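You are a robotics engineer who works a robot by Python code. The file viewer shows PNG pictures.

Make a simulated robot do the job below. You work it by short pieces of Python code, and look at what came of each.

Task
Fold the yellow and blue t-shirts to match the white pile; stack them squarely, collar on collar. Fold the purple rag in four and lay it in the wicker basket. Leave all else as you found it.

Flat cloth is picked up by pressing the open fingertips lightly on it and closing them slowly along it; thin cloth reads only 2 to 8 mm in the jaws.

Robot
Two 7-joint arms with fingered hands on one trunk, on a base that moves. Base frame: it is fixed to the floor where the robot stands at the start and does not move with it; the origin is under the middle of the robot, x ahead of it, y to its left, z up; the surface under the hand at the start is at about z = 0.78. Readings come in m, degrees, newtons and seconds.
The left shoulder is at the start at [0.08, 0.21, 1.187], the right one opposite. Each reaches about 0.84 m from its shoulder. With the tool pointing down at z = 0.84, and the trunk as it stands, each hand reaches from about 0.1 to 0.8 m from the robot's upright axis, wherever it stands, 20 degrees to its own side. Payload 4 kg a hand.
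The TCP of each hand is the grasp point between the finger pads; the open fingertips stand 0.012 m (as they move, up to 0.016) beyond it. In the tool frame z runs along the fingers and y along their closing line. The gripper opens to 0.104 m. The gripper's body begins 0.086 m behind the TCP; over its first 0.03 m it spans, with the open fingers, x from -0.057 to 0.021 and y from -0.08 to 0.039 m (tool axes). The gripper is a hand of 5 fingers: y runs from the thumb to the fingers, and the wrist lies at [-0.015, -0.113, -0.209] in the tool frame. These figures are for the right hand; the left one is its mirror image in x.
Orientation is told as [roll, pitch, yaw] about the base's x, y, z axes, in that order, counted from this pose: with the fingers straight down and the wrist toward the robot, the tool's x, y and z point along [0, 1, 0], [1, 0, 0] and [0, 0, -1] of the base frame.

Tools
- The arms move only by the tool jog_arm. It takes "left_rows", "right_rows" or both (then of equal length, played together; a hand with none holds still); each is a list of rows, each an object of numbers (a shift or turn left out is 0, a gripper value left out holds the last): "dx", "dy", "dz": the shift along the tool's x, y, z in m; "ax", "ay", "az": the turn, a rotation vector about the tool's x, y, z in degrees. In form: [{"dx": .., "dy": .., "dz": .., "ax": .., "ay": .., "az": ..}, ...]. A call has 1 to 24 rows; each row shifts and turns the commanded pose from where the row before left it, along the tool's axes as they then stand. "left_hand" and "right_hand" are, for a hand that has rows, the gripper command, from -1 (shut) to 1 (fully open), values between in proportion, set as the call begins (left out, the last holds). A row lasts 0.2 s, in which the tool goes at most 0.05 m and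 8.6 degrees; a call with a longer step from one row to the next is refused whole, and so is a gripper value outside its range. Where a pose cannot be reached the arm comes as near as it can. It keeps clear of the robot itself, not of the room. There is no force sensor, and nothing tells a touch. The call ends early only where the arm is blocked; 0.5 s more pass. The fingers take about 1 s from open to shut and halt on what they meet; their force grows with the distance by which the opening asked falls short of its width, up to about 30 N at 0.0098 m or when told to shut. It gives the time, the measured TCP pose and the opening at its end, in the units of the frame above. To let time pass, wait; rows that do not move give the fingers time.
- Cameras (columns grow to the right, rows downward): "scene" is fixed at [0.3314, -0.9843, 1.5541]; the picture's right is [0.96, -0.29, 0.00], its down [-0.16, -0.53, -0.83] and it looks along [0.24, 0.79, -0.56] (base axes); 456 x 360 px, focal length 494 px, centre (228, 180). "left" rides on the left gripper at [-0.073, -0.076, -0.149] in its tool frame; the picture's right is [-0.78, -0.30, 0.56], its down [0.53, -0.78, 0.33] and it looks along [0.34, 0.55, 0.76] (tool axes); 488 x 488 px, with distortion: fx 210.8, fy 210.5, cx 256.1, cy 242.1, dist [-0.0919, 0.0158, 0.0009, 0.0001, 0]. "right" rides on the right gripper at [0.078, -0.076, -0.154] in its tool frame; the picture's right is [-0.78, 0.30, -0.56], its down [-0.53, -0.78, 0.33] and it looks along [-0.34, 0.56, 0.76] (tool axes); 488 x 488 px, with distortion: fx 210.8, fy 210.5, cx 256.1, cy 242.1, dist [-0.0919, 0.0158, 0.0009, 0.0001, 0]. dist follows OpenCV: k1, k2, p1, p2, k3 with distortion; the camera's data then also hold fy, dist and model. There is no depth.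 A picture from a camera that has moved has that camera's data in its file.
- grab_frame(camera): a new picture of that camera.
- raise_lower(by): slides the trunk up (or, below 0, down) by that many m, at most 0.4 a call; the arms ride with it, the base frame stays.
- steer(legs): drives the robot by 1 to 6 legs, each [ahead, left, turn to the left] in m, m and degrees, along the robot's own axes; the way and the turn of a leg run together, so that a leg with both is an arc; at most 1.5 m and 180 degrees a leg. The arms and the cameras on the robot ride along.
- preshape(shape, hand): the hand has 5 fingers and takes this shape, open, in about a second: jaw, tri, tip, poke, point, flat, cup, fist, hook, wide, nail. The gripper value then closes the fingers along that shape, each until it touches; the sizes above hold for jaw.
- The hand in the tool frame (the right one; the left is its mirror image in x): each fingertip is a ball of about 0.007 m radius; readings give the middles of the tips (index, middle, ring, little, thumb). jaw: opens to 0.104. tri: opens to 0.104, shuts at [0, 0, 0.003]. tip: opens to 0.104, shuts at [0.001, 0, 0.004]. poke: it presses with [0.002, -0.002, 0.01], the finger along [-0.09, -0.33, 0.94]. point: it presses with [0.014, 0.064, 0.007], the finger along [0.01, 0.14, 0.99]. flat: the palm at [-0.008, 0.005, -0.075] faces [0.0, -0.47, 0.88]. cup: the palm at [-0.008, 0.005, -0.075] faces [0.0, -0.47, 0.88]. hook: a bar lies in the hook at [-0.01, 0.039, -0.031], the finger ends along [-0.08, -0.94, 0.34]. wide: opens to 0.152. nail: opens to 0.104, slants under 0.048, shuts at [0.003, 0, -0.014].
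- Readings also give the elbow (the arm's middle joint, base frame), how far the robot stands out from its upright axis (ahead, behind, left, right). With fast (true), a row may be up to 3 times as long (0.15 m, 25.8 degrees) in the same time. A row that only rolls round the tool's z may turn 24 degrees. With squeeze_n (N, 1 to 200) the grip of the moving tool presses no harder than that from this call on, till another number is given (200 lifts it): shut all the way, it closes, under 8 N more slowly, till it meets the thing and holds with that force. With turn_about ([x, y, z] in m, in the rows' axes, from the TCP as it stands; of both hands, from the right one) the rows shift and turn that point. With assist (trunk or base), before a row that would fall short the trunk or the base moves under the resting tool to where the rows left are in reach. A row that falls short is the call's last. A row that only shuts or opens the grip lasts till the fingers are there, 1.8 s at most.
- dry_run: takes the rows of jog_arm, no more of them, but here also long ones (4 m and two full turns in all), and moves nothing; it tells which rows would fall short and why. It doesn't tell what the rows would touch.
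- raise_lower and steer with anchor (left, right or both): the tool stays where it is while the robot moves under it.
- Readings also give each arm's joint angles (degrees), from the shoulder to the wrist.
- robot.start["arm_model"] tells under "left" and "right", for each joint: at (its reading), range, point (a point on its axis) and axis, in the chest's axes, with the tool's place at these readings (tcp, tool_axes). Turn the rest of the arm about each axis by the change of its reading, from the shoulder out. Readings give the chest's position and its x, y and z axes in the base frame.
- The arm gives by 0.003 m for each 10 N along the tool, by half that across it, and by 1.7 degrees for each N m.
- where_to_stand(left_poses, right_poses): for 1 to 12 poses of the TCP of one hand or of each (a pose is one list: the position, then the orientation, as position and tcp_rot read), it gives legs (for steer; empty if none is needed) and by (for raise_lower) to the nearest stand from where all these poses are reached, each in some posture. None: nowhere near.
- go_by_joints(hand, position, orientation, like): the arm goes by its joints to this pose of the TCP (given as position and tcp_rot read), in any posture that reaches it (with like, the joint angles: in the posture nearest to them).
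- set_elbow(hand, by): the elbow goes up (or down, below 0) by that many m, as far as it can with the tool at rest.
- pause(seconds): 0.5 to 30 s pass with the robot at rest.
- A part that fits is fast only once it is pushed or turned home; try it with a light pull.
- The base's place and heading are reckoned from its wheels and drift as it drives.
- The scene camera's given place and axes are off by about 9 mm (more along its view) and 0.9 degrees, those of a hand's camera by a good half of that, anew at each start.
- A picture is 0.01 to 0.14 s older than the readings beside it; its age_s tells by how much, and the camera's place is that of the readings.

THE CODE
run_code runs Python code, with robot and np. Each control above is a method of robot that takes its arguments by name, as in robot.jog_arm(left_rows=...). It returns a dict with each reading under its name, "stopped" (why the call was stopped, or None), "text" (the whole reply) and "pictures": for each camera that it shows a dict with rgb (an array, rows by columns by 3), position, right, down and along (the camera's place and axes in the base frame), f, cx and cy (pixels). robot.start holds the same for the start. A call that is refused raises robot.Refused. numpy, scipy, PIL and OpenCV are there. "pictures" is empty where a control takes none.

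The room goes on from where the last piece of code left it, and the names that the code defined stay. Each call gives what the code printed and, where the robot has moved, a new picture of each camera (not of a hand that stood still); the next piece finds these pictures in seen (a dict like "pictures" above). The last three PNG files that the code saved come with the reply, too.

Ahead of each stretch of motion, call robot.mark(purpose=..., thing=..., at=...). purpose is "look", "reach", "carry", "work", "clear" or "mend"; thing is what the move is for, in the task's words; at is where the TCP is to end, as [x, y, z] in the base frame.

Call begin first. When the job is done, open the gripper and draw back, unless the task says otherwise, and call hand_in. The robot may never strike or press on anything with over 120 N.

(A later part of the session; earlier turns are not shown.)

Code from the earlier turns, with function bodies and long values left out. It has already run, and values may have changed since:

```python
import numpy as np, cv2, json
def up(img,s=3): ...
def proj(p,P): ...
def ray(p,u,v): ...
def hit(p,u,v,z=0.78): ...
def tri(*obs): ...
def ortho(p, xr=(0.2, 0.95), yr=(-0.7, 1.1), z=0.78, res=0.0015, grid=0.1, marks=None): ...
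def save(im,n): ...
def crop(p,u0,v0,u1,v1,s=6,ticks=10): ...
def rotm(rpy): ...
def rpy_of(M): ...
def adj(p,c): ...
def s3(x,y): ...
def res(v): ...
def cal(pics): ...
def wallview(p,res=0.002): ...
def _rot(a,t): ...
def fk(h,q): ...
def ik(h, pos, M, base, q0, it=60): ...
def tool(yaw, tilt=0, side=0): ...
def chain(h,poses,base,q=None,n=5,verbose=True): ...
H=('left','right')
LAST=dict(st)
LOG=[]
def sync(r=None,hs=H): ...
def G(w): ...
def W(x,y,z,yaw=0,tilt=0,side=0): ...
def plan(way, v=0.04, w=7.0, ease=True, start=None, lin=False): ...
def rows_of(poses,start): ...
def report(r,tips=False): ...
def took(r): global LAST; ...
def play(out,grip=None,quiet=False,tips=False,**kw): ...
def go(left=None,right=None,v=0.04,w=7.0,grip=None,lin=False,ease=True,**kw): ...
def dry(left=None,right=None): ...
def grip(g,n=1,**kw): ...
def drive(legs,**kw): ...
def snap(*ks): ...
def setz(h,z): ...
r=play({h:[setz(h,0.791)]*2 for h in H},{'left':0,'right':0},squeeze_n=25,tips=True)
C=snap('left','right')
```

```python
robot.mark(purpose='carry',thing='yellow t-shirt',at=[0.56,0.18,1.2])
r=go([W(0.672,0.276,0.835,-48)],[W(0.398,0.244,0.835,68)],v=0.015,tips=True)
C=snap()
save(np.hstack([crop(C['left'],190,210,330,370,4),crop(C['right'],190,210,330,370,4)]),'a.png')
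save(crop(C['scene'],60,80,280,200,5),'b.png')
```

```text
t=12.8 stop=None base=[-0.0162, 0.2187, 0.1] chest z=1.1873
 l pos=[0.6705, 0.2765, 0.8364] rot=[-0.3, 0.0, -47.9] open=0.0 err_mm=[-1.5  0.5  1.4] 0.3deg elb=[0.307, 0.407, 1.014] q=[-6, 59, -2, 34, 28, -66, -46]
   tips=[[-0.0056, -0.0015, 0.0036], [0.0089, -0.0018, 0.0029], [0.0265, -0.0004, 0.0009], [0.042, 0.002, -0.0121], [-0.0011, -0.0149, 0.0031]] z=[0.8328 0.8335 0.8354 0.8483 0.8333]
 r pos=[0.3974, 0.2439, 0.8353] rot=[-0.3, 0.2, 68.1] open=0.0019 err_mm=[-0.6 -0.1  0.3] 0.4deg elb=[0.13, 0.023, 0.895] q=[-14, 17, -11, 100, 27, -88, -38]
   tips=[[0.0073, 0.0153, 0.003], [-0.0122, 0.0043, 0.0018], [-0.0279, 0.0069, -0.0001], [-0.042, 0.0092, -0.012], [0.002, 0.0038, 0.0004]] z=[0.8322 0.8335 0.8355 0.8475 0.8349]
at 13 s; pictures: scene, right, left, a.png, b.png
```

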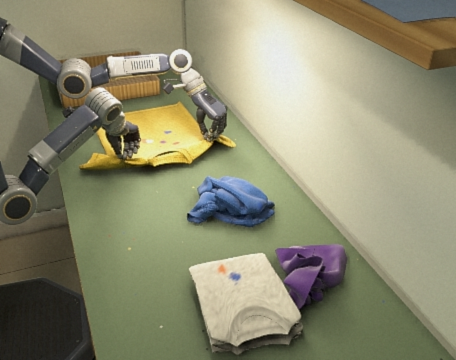

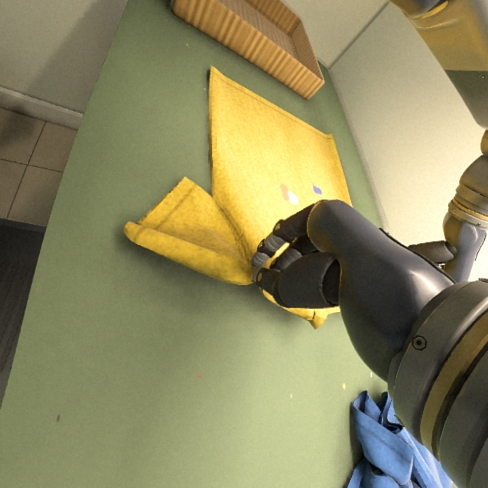

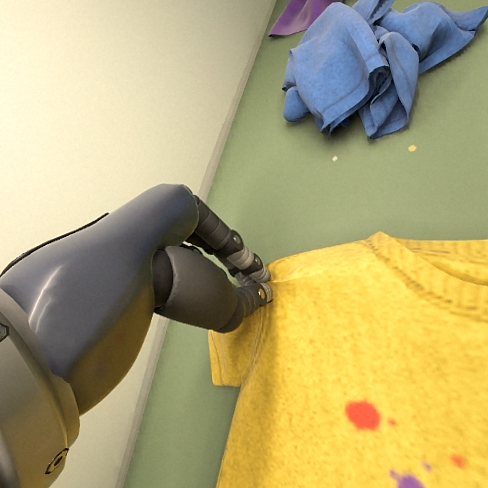

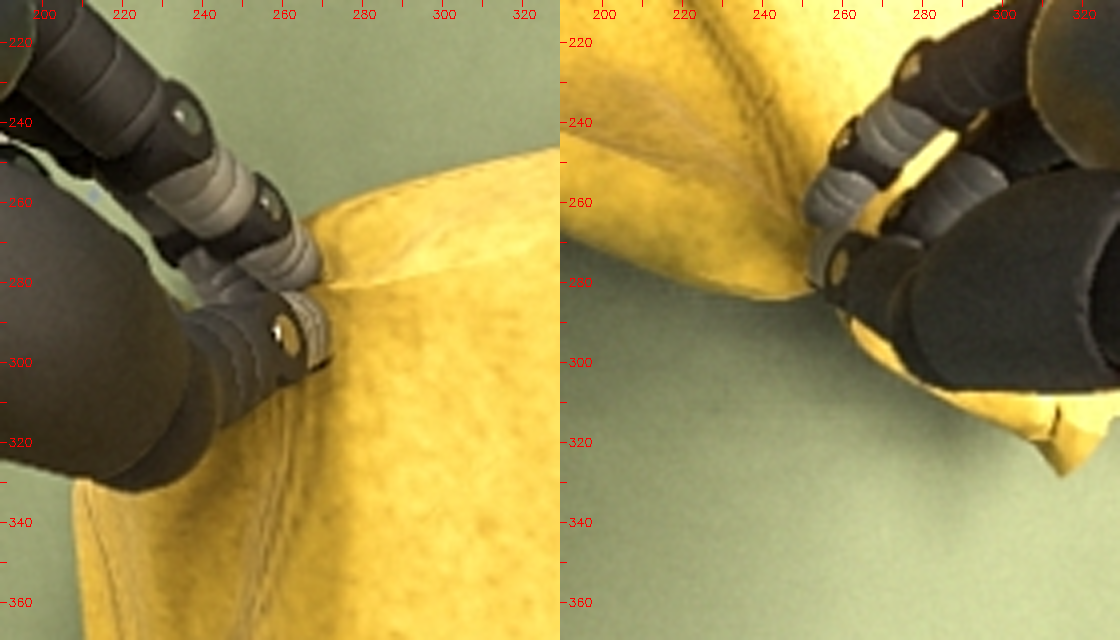

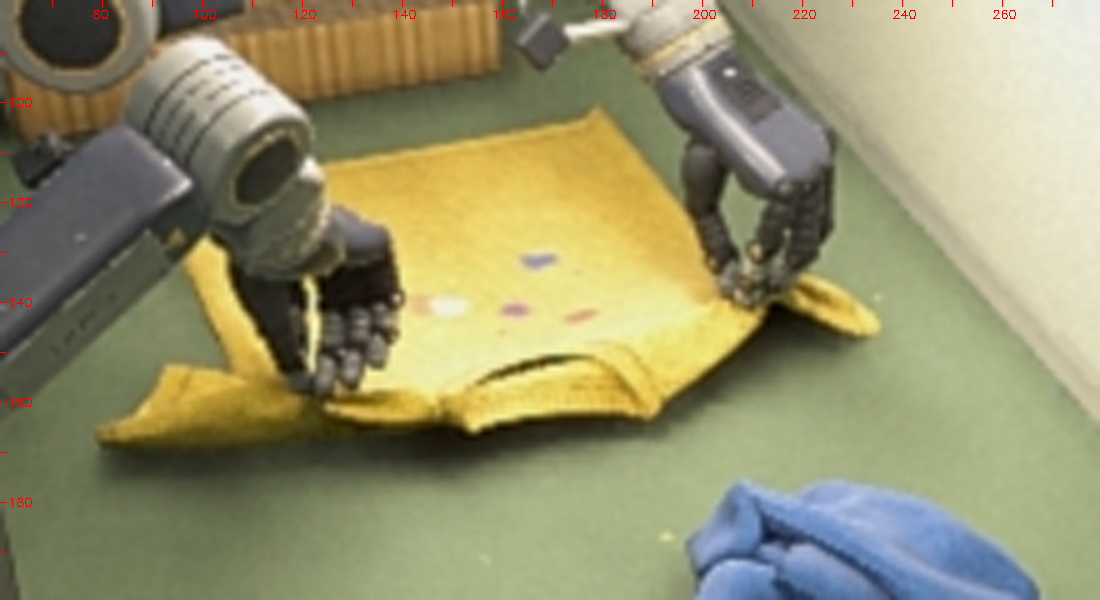

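```python
L=[W(0.625,0.235,0.95,-50,5),W(0.59,0.205,1.06,-52,16),W(0.572,0.19,1.155,-54,28)]
Rr=[W(0.352,0.21,0.95,66,5),W(0.317,0.19,1.06,64,16),W(0.298,0.185,1.155,62,28)]
dry(L,Rr)
r=go(L,Rr,v=0.035)
C=snap()
save(crop(C['scene'],20,0,280,220,5),'b.png')
```

```text
every row is in reach
left fingertips at the last pose, as now bent (base frame): [[0.566, 0.187, 1.152], [0.578, 0.196, 1.152], [0.593, 0.206, 1.155], [0.602, 0.218, 1.168], [0.563, 0.2, 1.146]]
right fingertips at the last pose, as now bent (base frame): [[0.298, 0.202, 1.16], [0.309, 0.184, 1.155], [0.324, 0.178, 1.159], [0.335, 0.168, 1.17], [0.297, 0.189, 1.157]]
t=15.9 stop=None base=[-0.0163, 0.2187, 0.1] chest z=1.1878
 l pos=[0.5707, 0.1897, 1.1562] rot=[-0.4, -28.1, -54.0] open=0.0 err_mm=[-1.3 -0.3  1.2] 0.4deg elb=[0.312, 0.374, 1.03] q=[-12, 62, 4, 84, 37, -90, -25]
 r pos=[0.2967, 0.1847, 1.1554] rot=[-0.2, -27.9, 62.1] open=0.0011 err_mm=[-1.3 -0.3  0.4] 0.2deg elb=[0.287, -0.068, 1.005] q=[18, 56, -14, 137, 77, -108, 16]
at 18 s; pictures: scene, right, left, b.png
```

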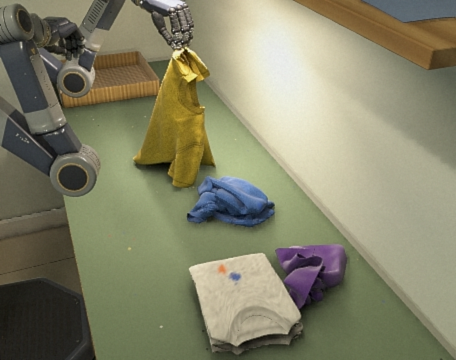

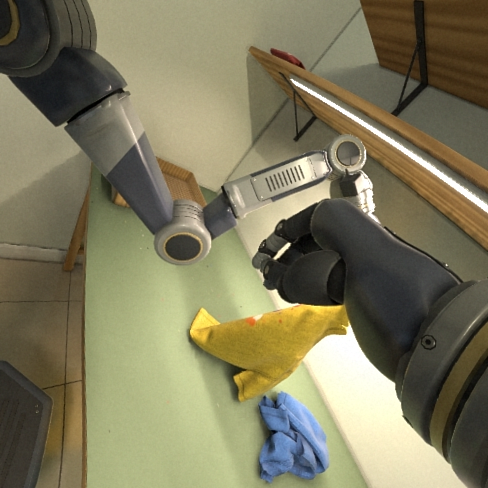

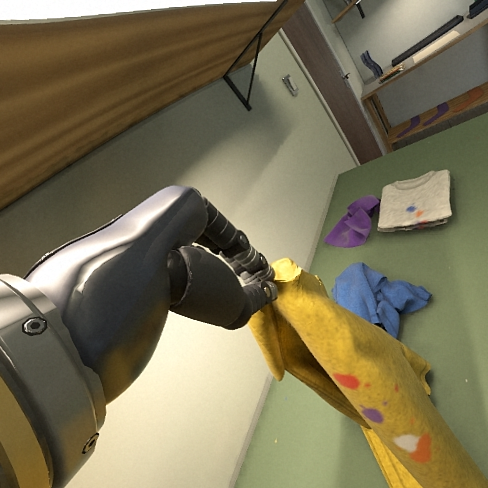

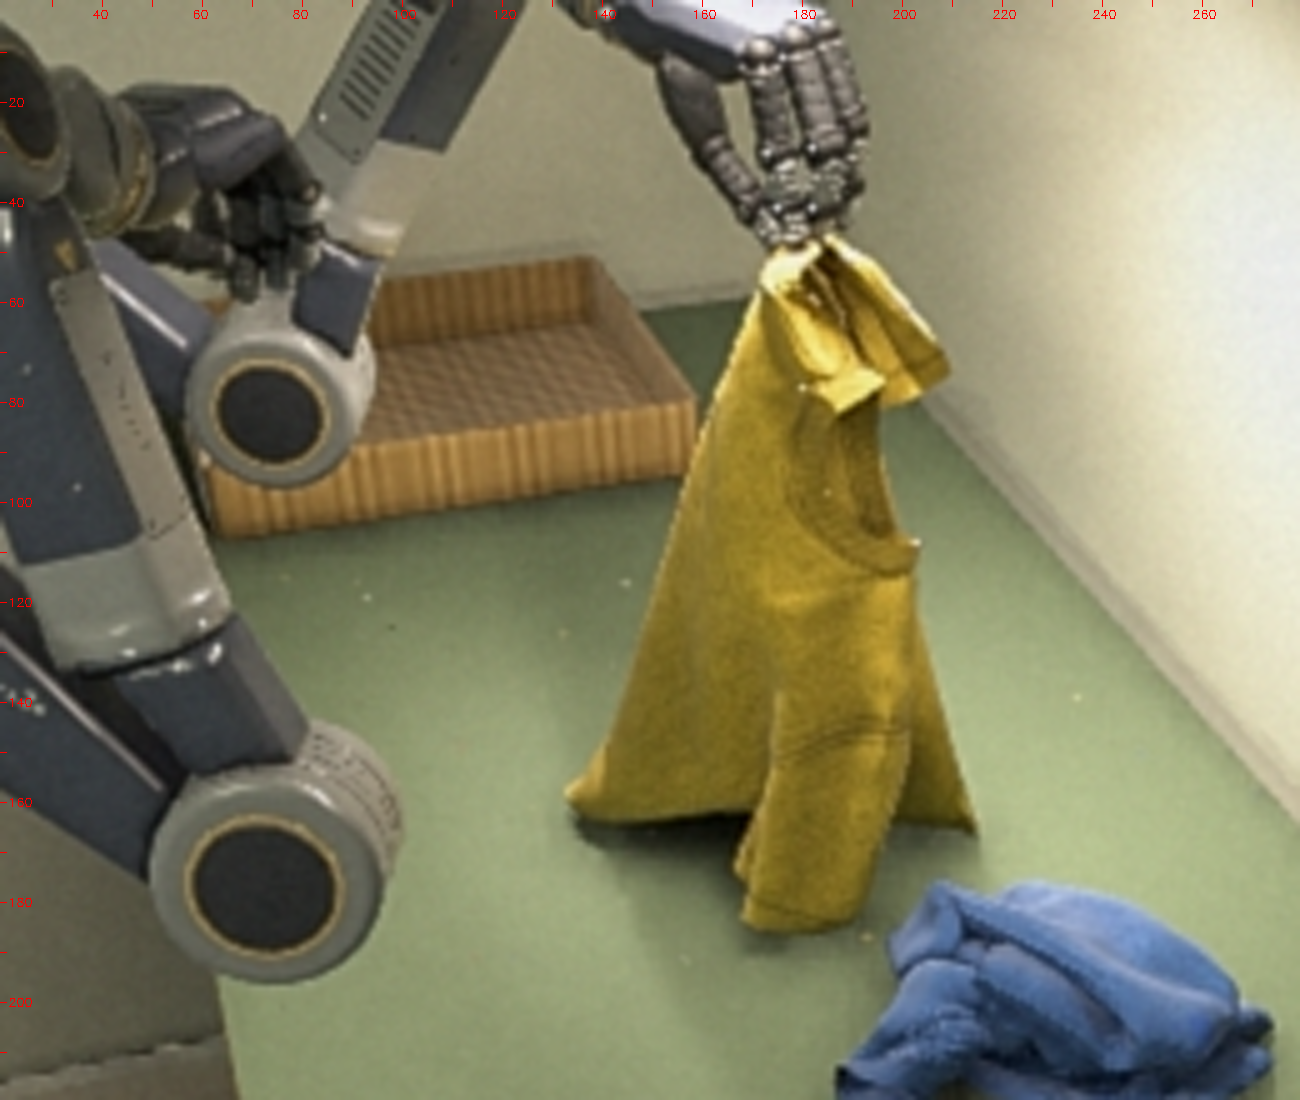

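```python
C2=C
save(crop(C['right'],170,270,380,430,6),'a.png')
save(crop(C['left'],220,230,488,488,4),'b.png')
save(crop(C['right'],230,20,488,260,4),'c.png')
for l in LOG[-2:]: print(l['right_fingertips'],l['left_fingertips'])
```

```text
[[0.0073, 0.0153, 0.003], [-0.0122, 0.0043, 0.0018], [-0.0279, 0.0069, -0.0001], [-0.042, 0.0092, -0.012], [0.002, 0.0038, 0.0004]] [[-0.0056, -0.0015, 0.0036], [0.0089, -0.0018, 0.0029], [0.0265, -0.0004, 0.0009], [0.042, 0.002, -0.0121], [-0.0011, -0.0149, 0.0031]]
[[0.0073, 0.0144, 0.0034], [-0.0107, 0.0011, 0.0002], [-0.0279, 0.0069, -0.0001], [-0.042, 0.0092, -0.012], [-0.0001, 0.0116, -0.0041]] [[-0.0062, -0.0007, 0.0029], [0.0091, -0.0011, 0.0036], [0.0265, -0.0004, 0.0009], [0.042, 0.002, -0.0121], [-0.001, -0.0139, 0.0024]]
at 18 s; pictures: a.png, b.png, c.png
```

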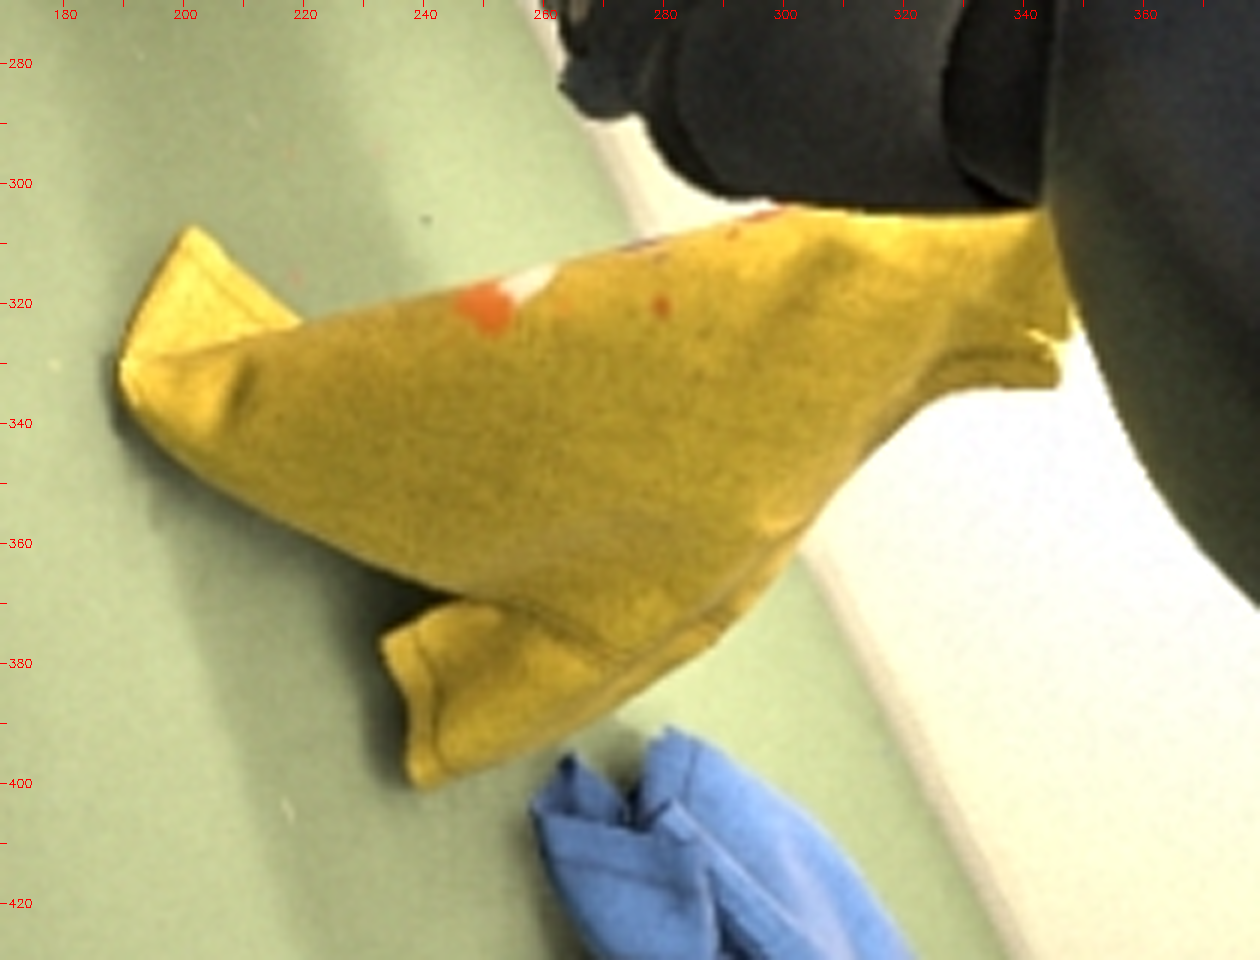

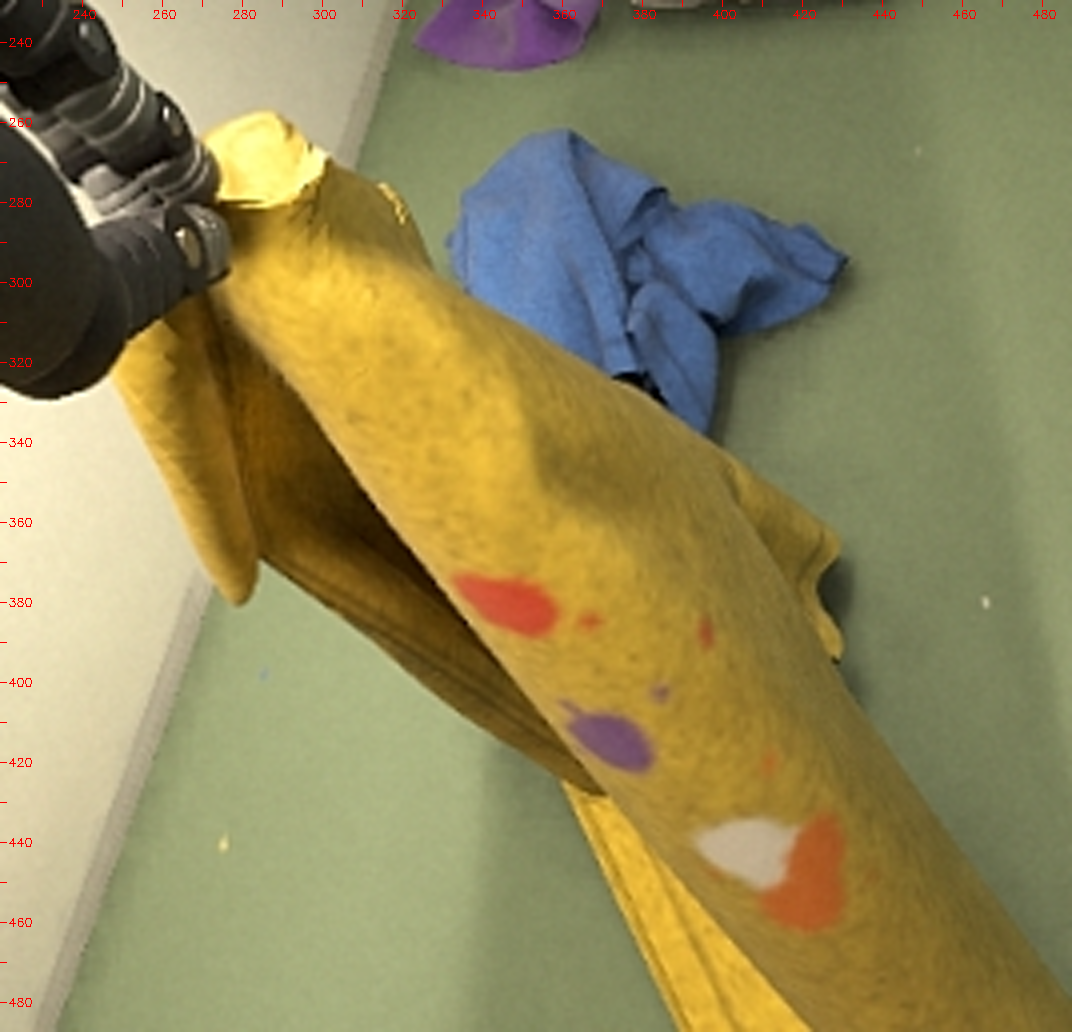

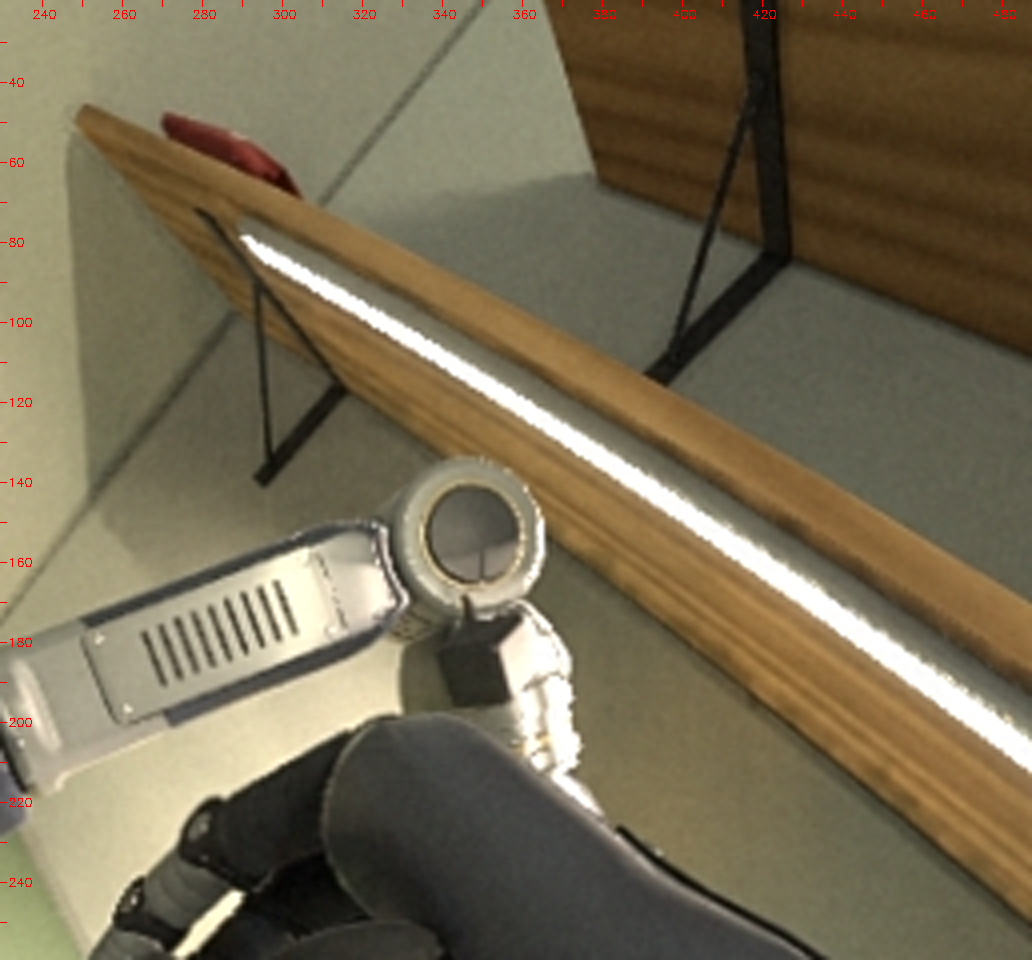

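```python
def epi(pa,uv,pb,zs):
    return [proj(pb,hit(pa,*uv,z)).round(1).tolist() for z in zs]
S,Rc,Lc=C2['scene'],C2['right'],C2['left']
for n,a,b in (('seam',(200.7,145.5),(288,374)),('collar tip',(202.5,108.5),(346,333)),('cuff top',(190,184),(239,401)),('cuff low',(167,175),(233.5,376)),('underarm',(173.5,153),(250,369)),('hem bend',(133,159),(190,331)),('collar front',(178,92),(323,331))):
    X,e=tri((S,*a),(Rc,*b)); print(n,X.round(3),e)
# shelf front lower edge: planes from the scene and the right camera
def plane(p,a,b):
    n=np.cross(ray(p,*a),ray(p,*b)); n/=np.linalg.norm(n); return n,n@p['position']
n1,d1=plane(S,s3(880,2),s3(1285,208)); n2,d2=plane(Rc,(249,51),(486,191))
for y in (-0.5,0.2,0.6):
    x,z=np.linalg.solve([[n1[0],n1[2]],[n2[0],n2[2]]],[d1-n1[1]*y,d2-n2[1]*y]); print('shelf',round(x,3),y,round(z,3))
```

```text
seam [0.603 0.125 0.902] [0.0001, 0.0001]
collar tip [0.618 0.131 1.04 ] [0.0319, 0.0319]
cuff top [0.561 0.121 0.777] [0.0125, 0.0125]
cuff low [0.52  0.166 0.804] [0.0076, 0.0076]
underarm [0.535 0.166 0.864] [0.0027, 0.0027]
hem bend [0.44  0.292 0.792] [0.0053, 0.0053]
collar front [0.556 0.157 1.052] [0.0057, 0.0057]
shelf 0.618 -0.5 1.396
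shelf 0.552 0.2 1.396
shelf 0.514 0.6 1.396
at 18 s; pictures: none, as the robot has not moved
```

```python
Mg=tool(35,0,55); Pg=np.array([0.584,0.138,0.902])
pre=Pg-0.075*Mg[:,2]
Rr=[W(0.41,0.05,1.07,50,15,20),W(0.57,0.035,0.985,38,3,47),(pre,Mg)]
dry(None,Rr+[(Pg,Mg)])
robot.mark(purpose='mend',thing='yellow t-shirt near shoulder',at=Pg.tolist())
r=go(None,Rr,v=0.045,w=8,grip={'right':0.075},tips=True,squeeze_n=15)
C=snap()
save(crop(C['scene'],110,30,300,220,5),'b.png'); save(crop(C['right'],100,100,400,400,3),'a.png')
```

```text
every row is in reach
right fingertips at the last pose, as now bent (base frame): [[0.591, 0.152, 0.907], [0.587, 0.134, 0.893], [0.598, 0.129, 0.88], [0.61, 0.116, 0.875], [0.595, 0.142, 0.905]]
t=20.7 stop=None base=[-0.0163, 0.2187, 0.1] chest z=1.1866
 l pos=[0.5702, 0.1895, 1.1564] rot=[-0.3, -28.0, -54.0] open=0.0 err_mm=[-1.8 -0.5  1.4] 0.3deg elb=[0.312, 0.374, 1.029] q=[-12, 62, 4, 84, 37, -91, -24]
   tips=[[-0.0062, -0.0007, 0.0029], [0.0091, -0.0011, 0.0036], [0.0265, -0.0004, 0.0009], [0.042, 0.002, -0.0121], [-0.001, -0.0139, 0.0024]] z=[1.1535 1.1527 1.1553 1.1678 1.1478]
 r pos=[0.6202, 0.0863, 0.9453] rot=[54.8, 0.0, 35.1] open=0.0755 err_mm=[ 1.  -1.4  0.3] 0.2deg elb=[0.333, -0.074, 1.088] q=[15, 74, -29, 7, 91, -89, -33]
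   tips=[[0.0066, 0.0441, 0.0043], [-0.0115, 0.0453, 0.0039], [-0.0274, 0.0449, -0.0002], [-0.0433, 0.0461, -0.0141], [-0.0001, -0.0441, 0.0034]] z=[0.9482 0.9337 0.923  0.918  0.9433]
at 21 s; pictures: scene, right, b.png, a.png
```

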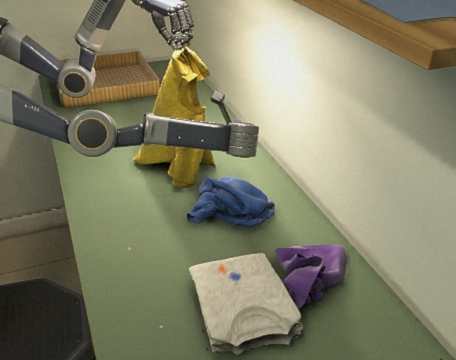

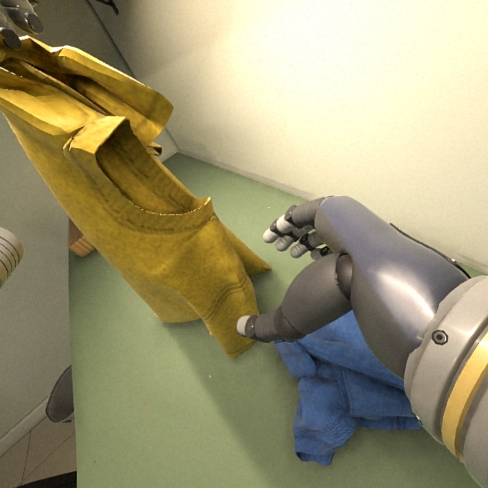

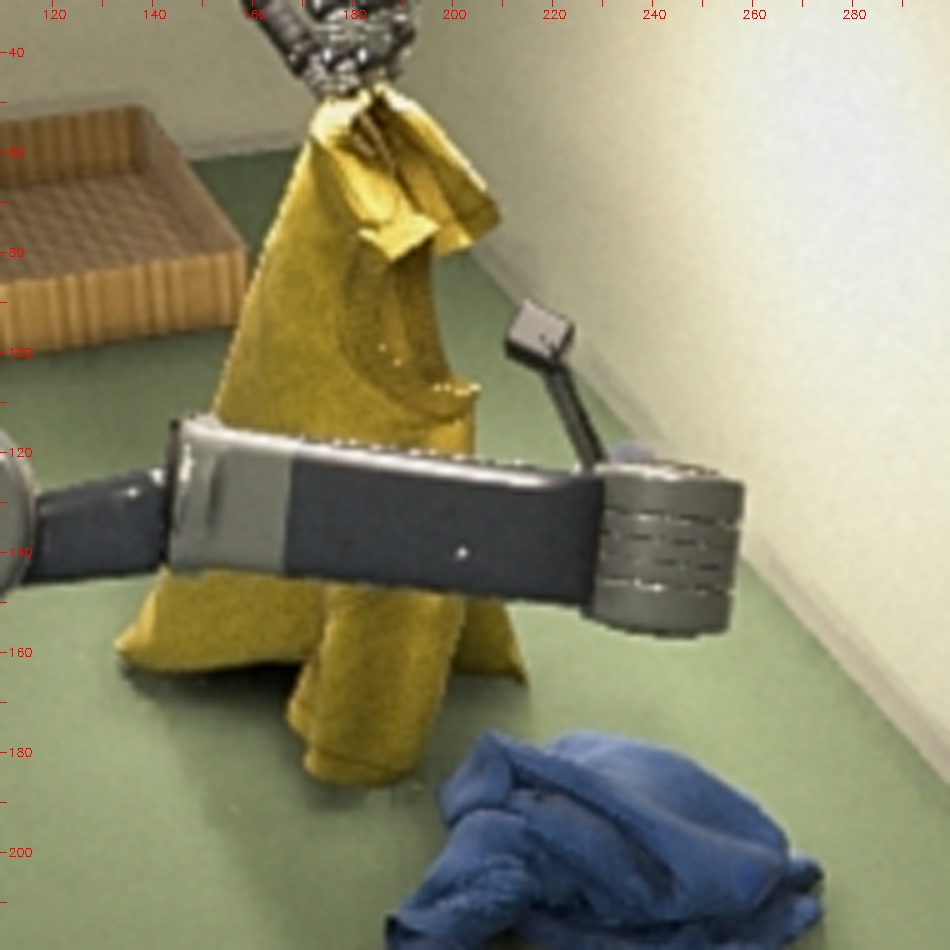

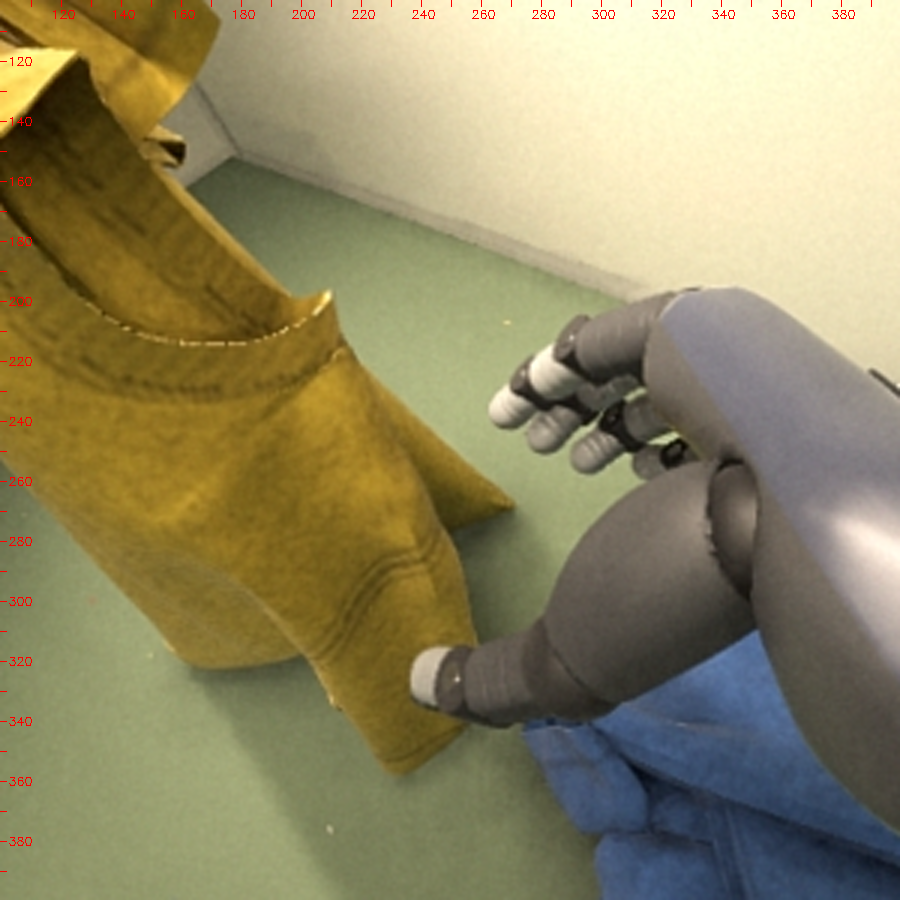

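```python
C3=C
print(tri((S,200.7,145.5),(Rc,288,374),(C3['right'],248,276)))
print(tri((S,200.7,145.5),(C3['right'],248,276)))
print('collar tip',tri((C3['scene'],205,106.5),(C3['right'],209,197)))
print('neck',tri((C3['scene'],203.5,113),(C3['right'],215,215)))
print('seam bend',tri((S,186,146.5),(C3['right'],226,289)))
print('underarm',tri((S,173.5,153),(C3['right'],205,319),(Rc,250,369)))
print('hem far',tri((C3['scene'],214.5,166.5),(C3['right'],270.5,268.5)))
def overlay(p,pts,box,s=3):
    im=crop(p,*box,s)
    for X in pts:
        u,v=proj(p,X); cv2.circle(im,(int((u-box[0]+.5)*s),int((v-box[1]+.5)*s)),4,(255,0,0),1)
    return im
tp=[Pg+Mg@np.array(t) for t in LAST['right_fingertips']]+[Pg]
save(np.hstack([overlay(C3['right'],tp,(150,180,330,380),4),overlay(S,tp,(140,100,230,200),8)]),'a.png')
```

```text
(array([0.60890586, 0.12755662, 0.89975751]), [0.0054, 0.0028, 0.0063])
(array([0.61083242, 0.13617774, 0.89383891]), [0.0053, 0.0053])
collar tip (array([0.63557229, 0.19839336, 0.97641334]), [0.0019, 0.0019])
neck (array([0.62375863, 0.16396236, 0.97476684]), [0.0028, 0.0028])
seam bend (array([0.57714843, 0.15441962, 0.88289879]), [0.0086, 0.0086])
underarm (array([0.53561222, 0.16129834, 0.86058248]), [0.007, 0.0094, 0.0041])
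hem far (array([0.66401083, 0.20055244, 0.78035375]), [0.0023, 0.0023])
at 21 s; pictures: a.png
```

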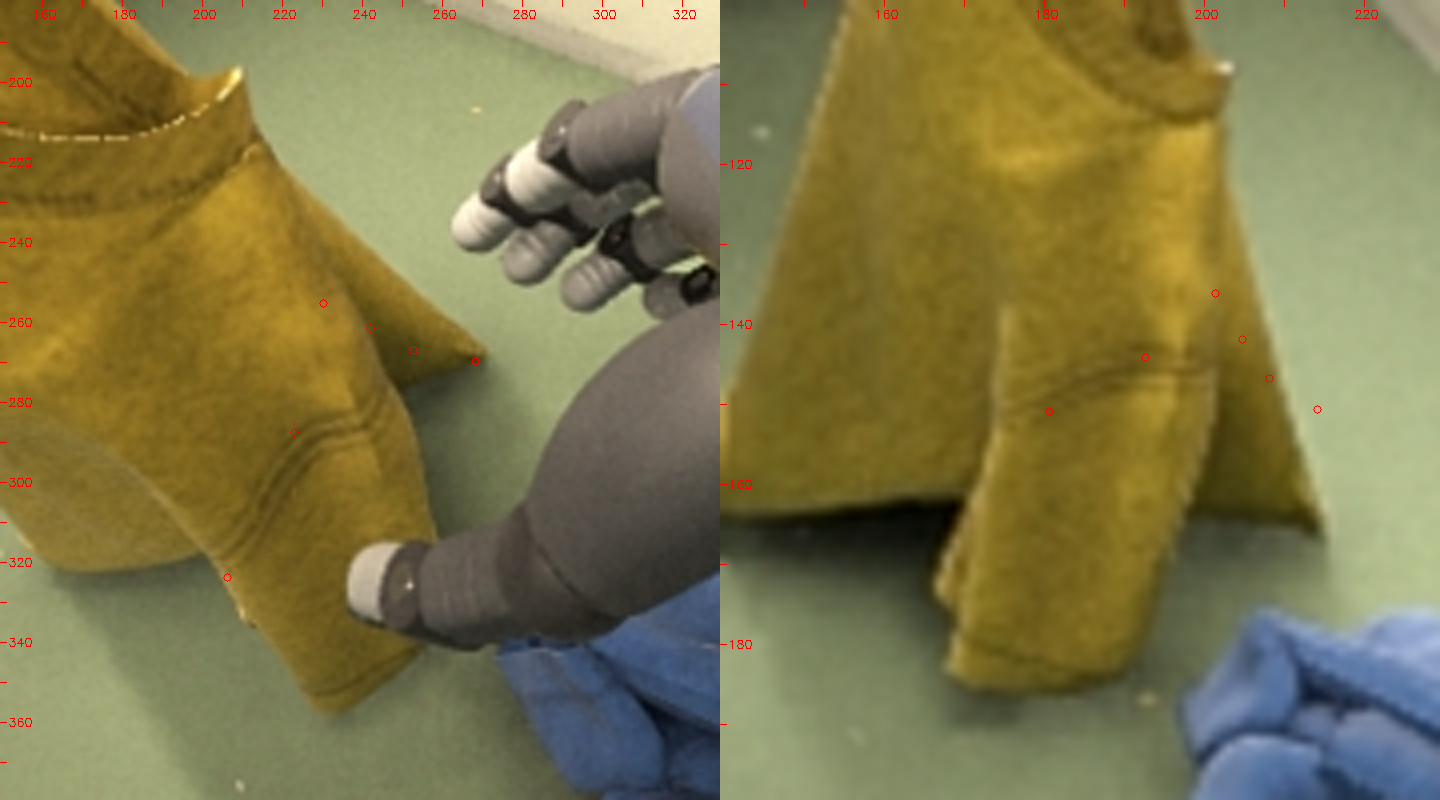

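```python
Pg=np.array([0.594,0.150,0.895])
r=go(None,[(Pg,Mg)],v=0.025,grip={'right':0.085},quiet=True)
Cb=snap('right')
r=grip({'right':0},squeeze_n=12,tips=True)
C=snap()
save(np.hstack([crop(Cb['right'],150,150,380,400,3),crop(C['right'],150,150,380,400,3)]),'a.png')
```

```text
t=26.4 stop=None base=[-0.0162, 0.2187, 0.1] chest z=1.1866
 l pos=[0.571, 0.1901, 1.1565] rot=[-0.3, -28.0, -54.0] open=0.0 err_mm=[-1.   0.1  1.5] 0.3deg elb=[0.312, 0.374, 1.03] q=[-12, 62, 4, 84, 37, -91, -25]
   tips=[[-0.0062, -0.0007, 0.0029], [0.0091, -0.0011, 0.0036], [0.0265, -0.0004, 0.0009], [0.042, 0.002, -0.0121], [-0.001, -0.0139, 0.0024]] z=[1.1536 1.1528 1.1554 1.1679 1.1479]
 r pos=[0.5929, 0.1504, 0.8959] rot=[54.8, 0.0, 35.1] open=0.0166 err_mm=[-1.1  0.4  0.9] 0.2deg elb=[0.299, -0.063, 1.018] q=[15, 59, -30, 28, 88, -82, -25]
   tips=[[0.0058, 0.0173, 0.0043], [-0.011, 0.0113, 0.0048], [-0.0282, 0.0111, -0.0002], [-0.0432, 0.013, -0.012], [0.0005, -0.0199, 0.0034]] z=[0.8982 0.8841 0.873  0.8675 0.8943]
at 29 s; pictures: scene, right, a.png
```

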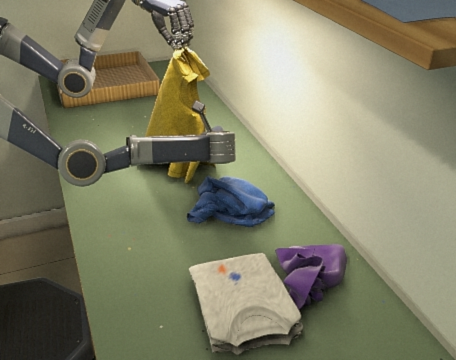

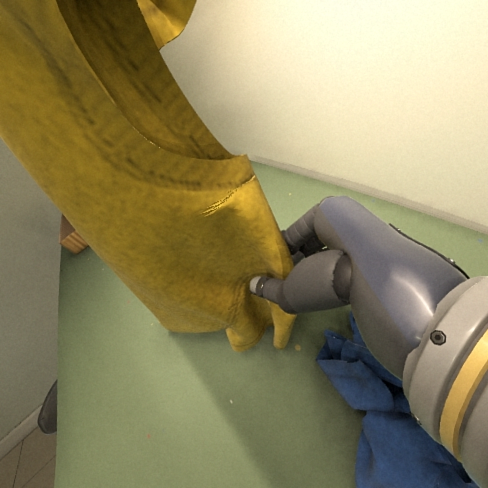

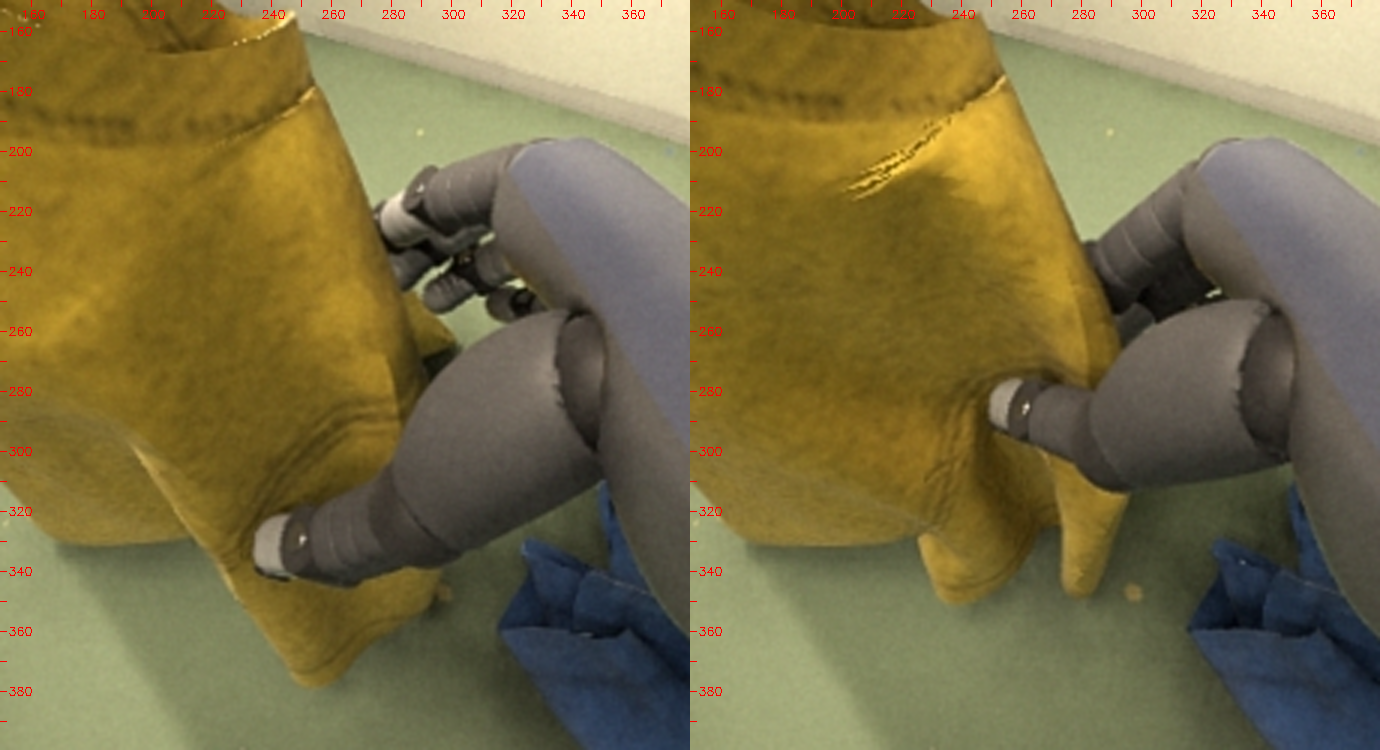

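```python
g=robot.grab_frame(camera='right'); print({k:v for k,v in g.items() if k not in('pictures',)})
base=(-0.0163,0.2187,0,1.187)
q=np.array(LAST['right_joint angles'])
chain('right',[(.594,.15,.895,35,0,55),(.46,.10,.97,15,10,45),(.35,.14,1.07,0,20,35),(.32,.185,1.16,-10,30,25),(.32,.38,1.05,-10,20,30),(.335,.55,.81,-10,5,35)],base,q)
```

```text
{'stopped': None, 'text': 'taken', 'taken': ''}
r [ 0.59  0.15  0.9  35.    0.   55.  ] err 0.000 [ 15.  59. -29.  28.  88. -82. -26.] elb [ 0.3  -0.06  1.02] wr [ 0.6  -0.06  1.  ]
r [ 0.46  0.1   0.97 15.   10.   45.  ] err 0.000 [ 45.  23. -34. 105.  66. -83.   5.] elb [ 0.13 -0.07  0.9 ] wr [ 0.37 -0.09  1.09]
r [ 0.35  0.14  1.07  0.   20.   35.  ] err 0.013 [ 43.  22. -43. 146.  37. -93.  39.] elb [ 0.13 -0.07  0.9 ] wr [0.2  0.   1.19]
r [  0.32   0.18   1.16 -10.    30.    25.  ] err 0.000 [  20.  117.  -62.  145.   62. -114.  131.] elb [ 0.32 -0.1   1.31] wr [0.12 0.12 1.26]
r [  0.32   0.38   1.05 -10.    20.    30.  ] err 0.000 [ -22.  105. -104.  114.   43. -103.  150.] elb [0.34 0.1  1.27] wr [0.14 0.29 1.17]
r [  0.34   0.55   0.81 -10.     5.    35.  ] err 0.000 [ -45.   74. -115.   59.   29.  -67.  157.] elb [0.29 0.2  1.11] wr [0.19 0.44 0.96]
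at 34 s; pictures: none, as the robot has not moved
```

```python
q=np.array(LAST['right_joint angles'])
chain('right',[(.594,.15,.895,35,0,55),(.53,.12,.93,25,5,50),(.43,.13,1.02,12,12,45),(.385,.19,1.165,0,20,35),(.36,.39,1.05,0,15,35),(.34,.56,.81,0,5,35)],base,q)
robot.mark(purpose='mend',thing='yellow t-shirt near shoulder',at=[0.385,0.19,1.165])
r=go(None,[W(.54,.125,.925,26,4,51)],v=0.025,grip={'right':0},squeeze_n=16,tips=True)
```

```text
r [ 0.59  0.15  0.9  35.    0.   55.  ] err 0.000 [ 15.  59. -29.  28.  88. -82. -26.] elb [ 0.3  -0.06  1.02] wr [ 0.6  -0.06  1.  ]
r [ 0.53  0.12  0.93 25.    5.   50.  ] err 0.000 [ 33.  38. -33.  73.  78. -79.  -6.] elb [ 0.21 -0.09  0.94] wr [ 0.49 -0.09  1.04]
r [ 0.43  0.13  1.02 12.   12.   45.  ] err 0.000 [ 43.  22. -34. 118.  61. -84.  18.] elb [ 0.13 -0.07  0.9 ] wr [ 0.33 -0.05  1.13]
r [ 0.38  0.19  1.16  0.   20.   35.  ] err 0.000 [  20.   61.  -35.  136.   40. -106.   70.] elb [ 0.3  -0.09  1.03] wr [0.22 0.06 1.28]
r [ 0.36  0.39  1.05  0.   15.   35.  ] err 0.000 [-10.  54. -66. 115.   3. -96.  94.] elb [0.3  0.03 1.01] wr [0.21 0.26 1.18]
r [ 0.34  0.56  0.81  0.    5.   35.  ] err 0.000 [-39.  47. -69.  61.  -7. -62. 121.] elb [0.25 0.13 0.98] wr [0.21 0.43 0.96]
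t=35.4 stop=None base=[-0.0162, 0.2187, 0.1] chest z=1.1879
 l pos=[0.5712, 0.1901, 1.1564] rot=[-0.4, -28.0, -54.0] open=0.0 err_mm=[-0.8  0.1  1.4] 0.4deg elb=[0.312, 0.374, 1.03] q=[-12, 62, 4, 84, 37, -91, -25]
   tips=[[-0.0062, -0.0007, 0.0029], [0.0091, -0.0011, 0.0036], [0.0265, -0.0004, 0.0009], [0.042, 0.002, -0.0121], [-0.001, -0.0139, 0.0024]] z=[1.1535 1.1526 1.1553 1.1678 1.1478]
 r pos=[0.5391, 0.1253, 0.9264] rot=[50.9, -3.9, 26.0] open=0.0 err_mm=[-0.9  0.3  1.4] 0.1deg elb=[0.215, -0.095, 0.952] q=[31, 41, -34, 68, 80, -78, -7]
   tips=[[0.0096, 0.0013, 0.0033], [-0.0109, 0.001, 0.0051], [-0.0283, -0.0002, 0.0004], [-0.0421, 0.0017, -0.0125], [0.0004, -0.0079, 0.0039]] z=[0.9318 0.9148 0.9042 0.9018 0.9237]
at 36 s; pictures: scene, right
```

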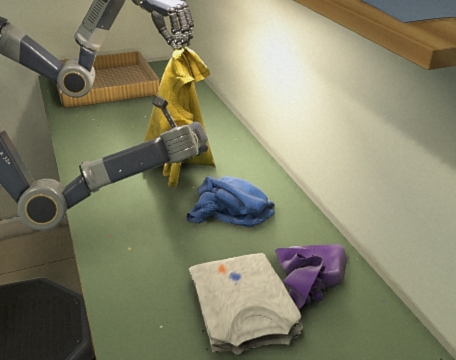

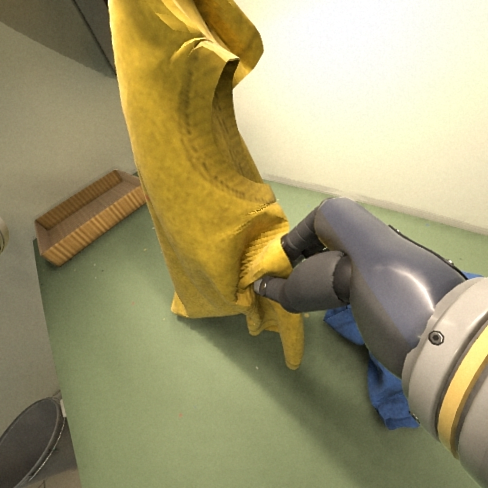

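```python
L=[W(0.60,0.195,1.17,-54,31),W(0.628,0.20,1.18,-54,33)]
Rr=[W(.435,.13,1.03,12,12,45),W(.388,.195,1.17,0,20,35)]
dry(L,Rr)
r=go(L,Rr,v=0.025,tips=True)
C=snap()
save(crop(C['scene'],60,0,280,220,5),'b.png')
```

```text
every row is in reach
left fingertips at the last pose, as now bent (base frame): [[0.622, 0.196, 1.178], [0.634, 0.205, 1.177], [0.649, 0.216, 1.18], [0.658, 0.229, 1.192], [0.62, 0.208, 1.171]]
right fingertips at the last pose, as now bent (base frame): [[0.389, 0.203, 1.172], [0.392, 0.19, 1.161], [0.392, 0.172, 1.156], [0.393, 0.154, 1.158], [0.381, 0.196, 1.165]]
t=39.7 stop=None base=[-0.0162, 0.2187, 0.1] chest z=1.1873
 l pos=[0.6263, 0.2006, 1.1817] rot=[0.1, -32.8, -54.2] open=0.0 err_mm=[-1.7  0.6  1.7] 0.3deg elb=[0.33, 0.38, 1.059] q=[-10, 68, 6, 71, 40, -83, -32]
   tips=[[-0.0062, -0.0007, 0.0029], [0.0091, -0.0011, 0.0036], [0.0265, -0.0004, 0.0009], [0.042, 0.002, -0.0121], [-0.001, -0.0139, 0.0024]] z=[1.1789 1.1781 1.1808 1.193  1.1722]
 r pos=[0.386, 0.1949, 1.1708] rot=[34.9, -20.0, 0.1] open=0.0 err_mm=[-2.  -0.1  0.8] 0.1deg elb=[0.304, -0.1, 1.048] q=[22, 65, -37, 135, 43, -104, 73]
   tips=[[0.0065, 0.0036, 0.0035], [-0.0109, 0.003, 0.0066], [-0.0283, -0.0002, 0.0004], [-0.0421, 0.0017, -0.0125], [-0.0006, -0.0073, 0.0032]] z=[1.1728 1.1609 1.1552 1.1584 1.1655]
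at 42 s; pictures: scene, right, left, b.png
```

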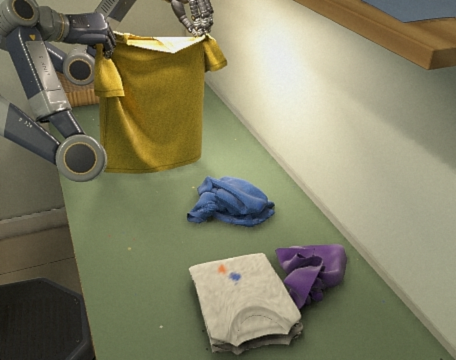

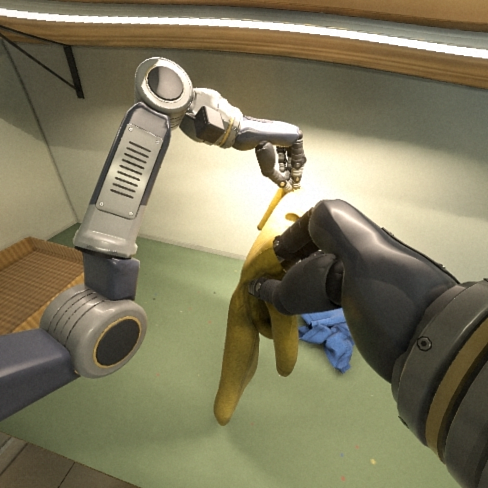

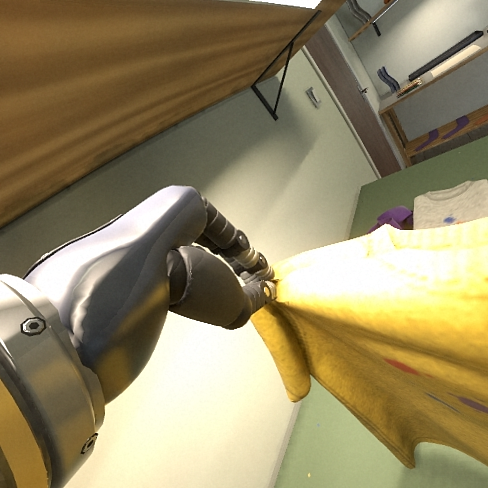

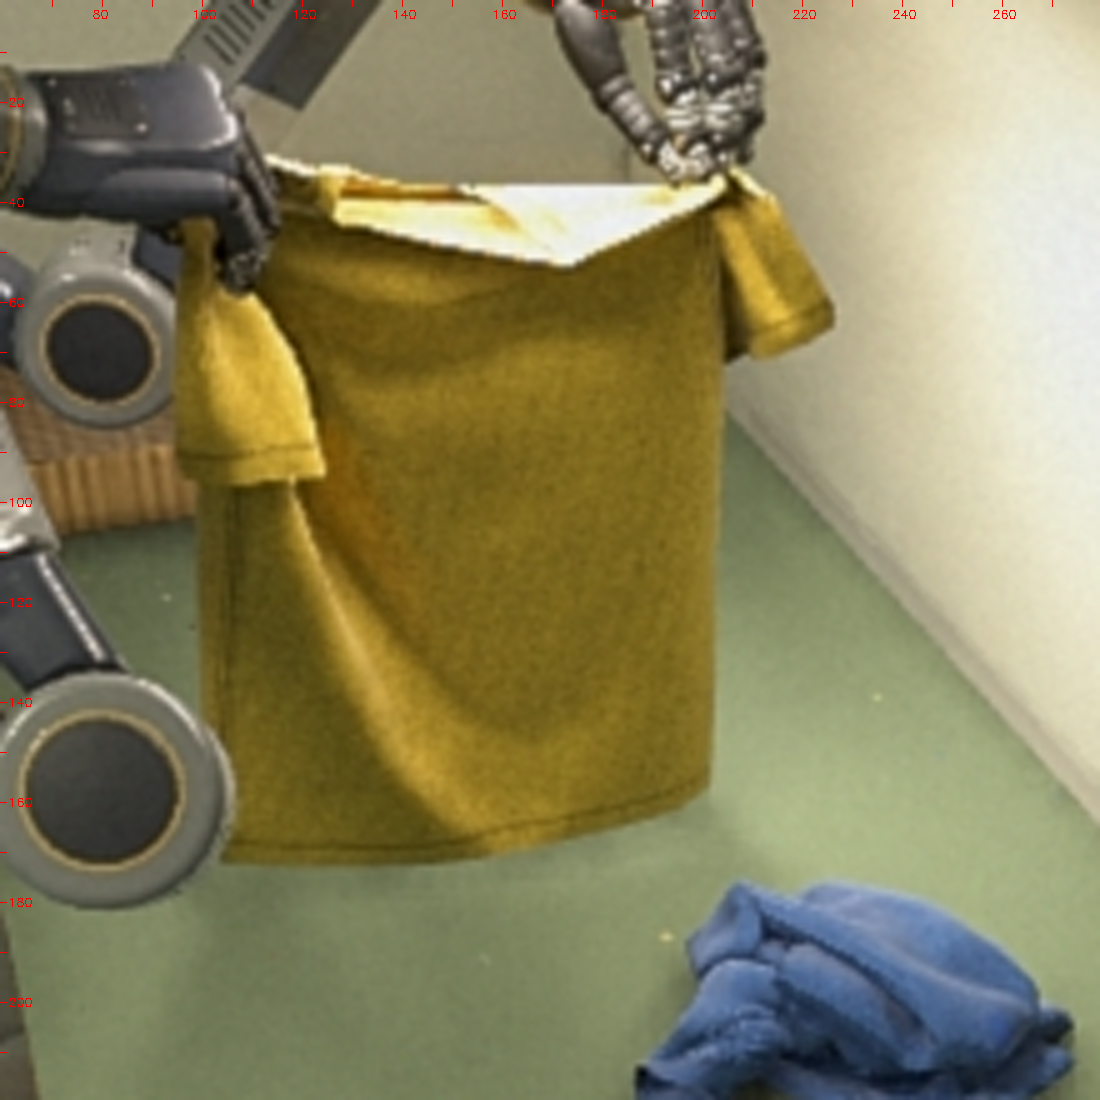

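```python
C4=C
save(np.hstack([crop(C['right'],190,250,320,440,4),crop(C['left'],358,298,488,488,4)]),'a.png')
print('far hem',tri((C['scene'],201.5,158),(C['left'],414,467)))
print('near hem',tri((C['scene'],101,171.5),(C['right'],221,424)))
print([hit(C['scene'],150,172,z).round(3) for z in (0.79,0.81,0.83)])
```

```text
far hem (array([0.6233563 , 0.24793064, 0.78389811]), [0.0112, 0.0112])
near hem (array([0.34168226, 0.21019951, 0.81222126]), [0.002, 0.002])
[array([0.473, 0.206, 0.79 ]), array([0.469, 0.175, 0.81 ]), array([0.466, 0.144, 0.83 ])]
at 42 s; pictures: a.png
```

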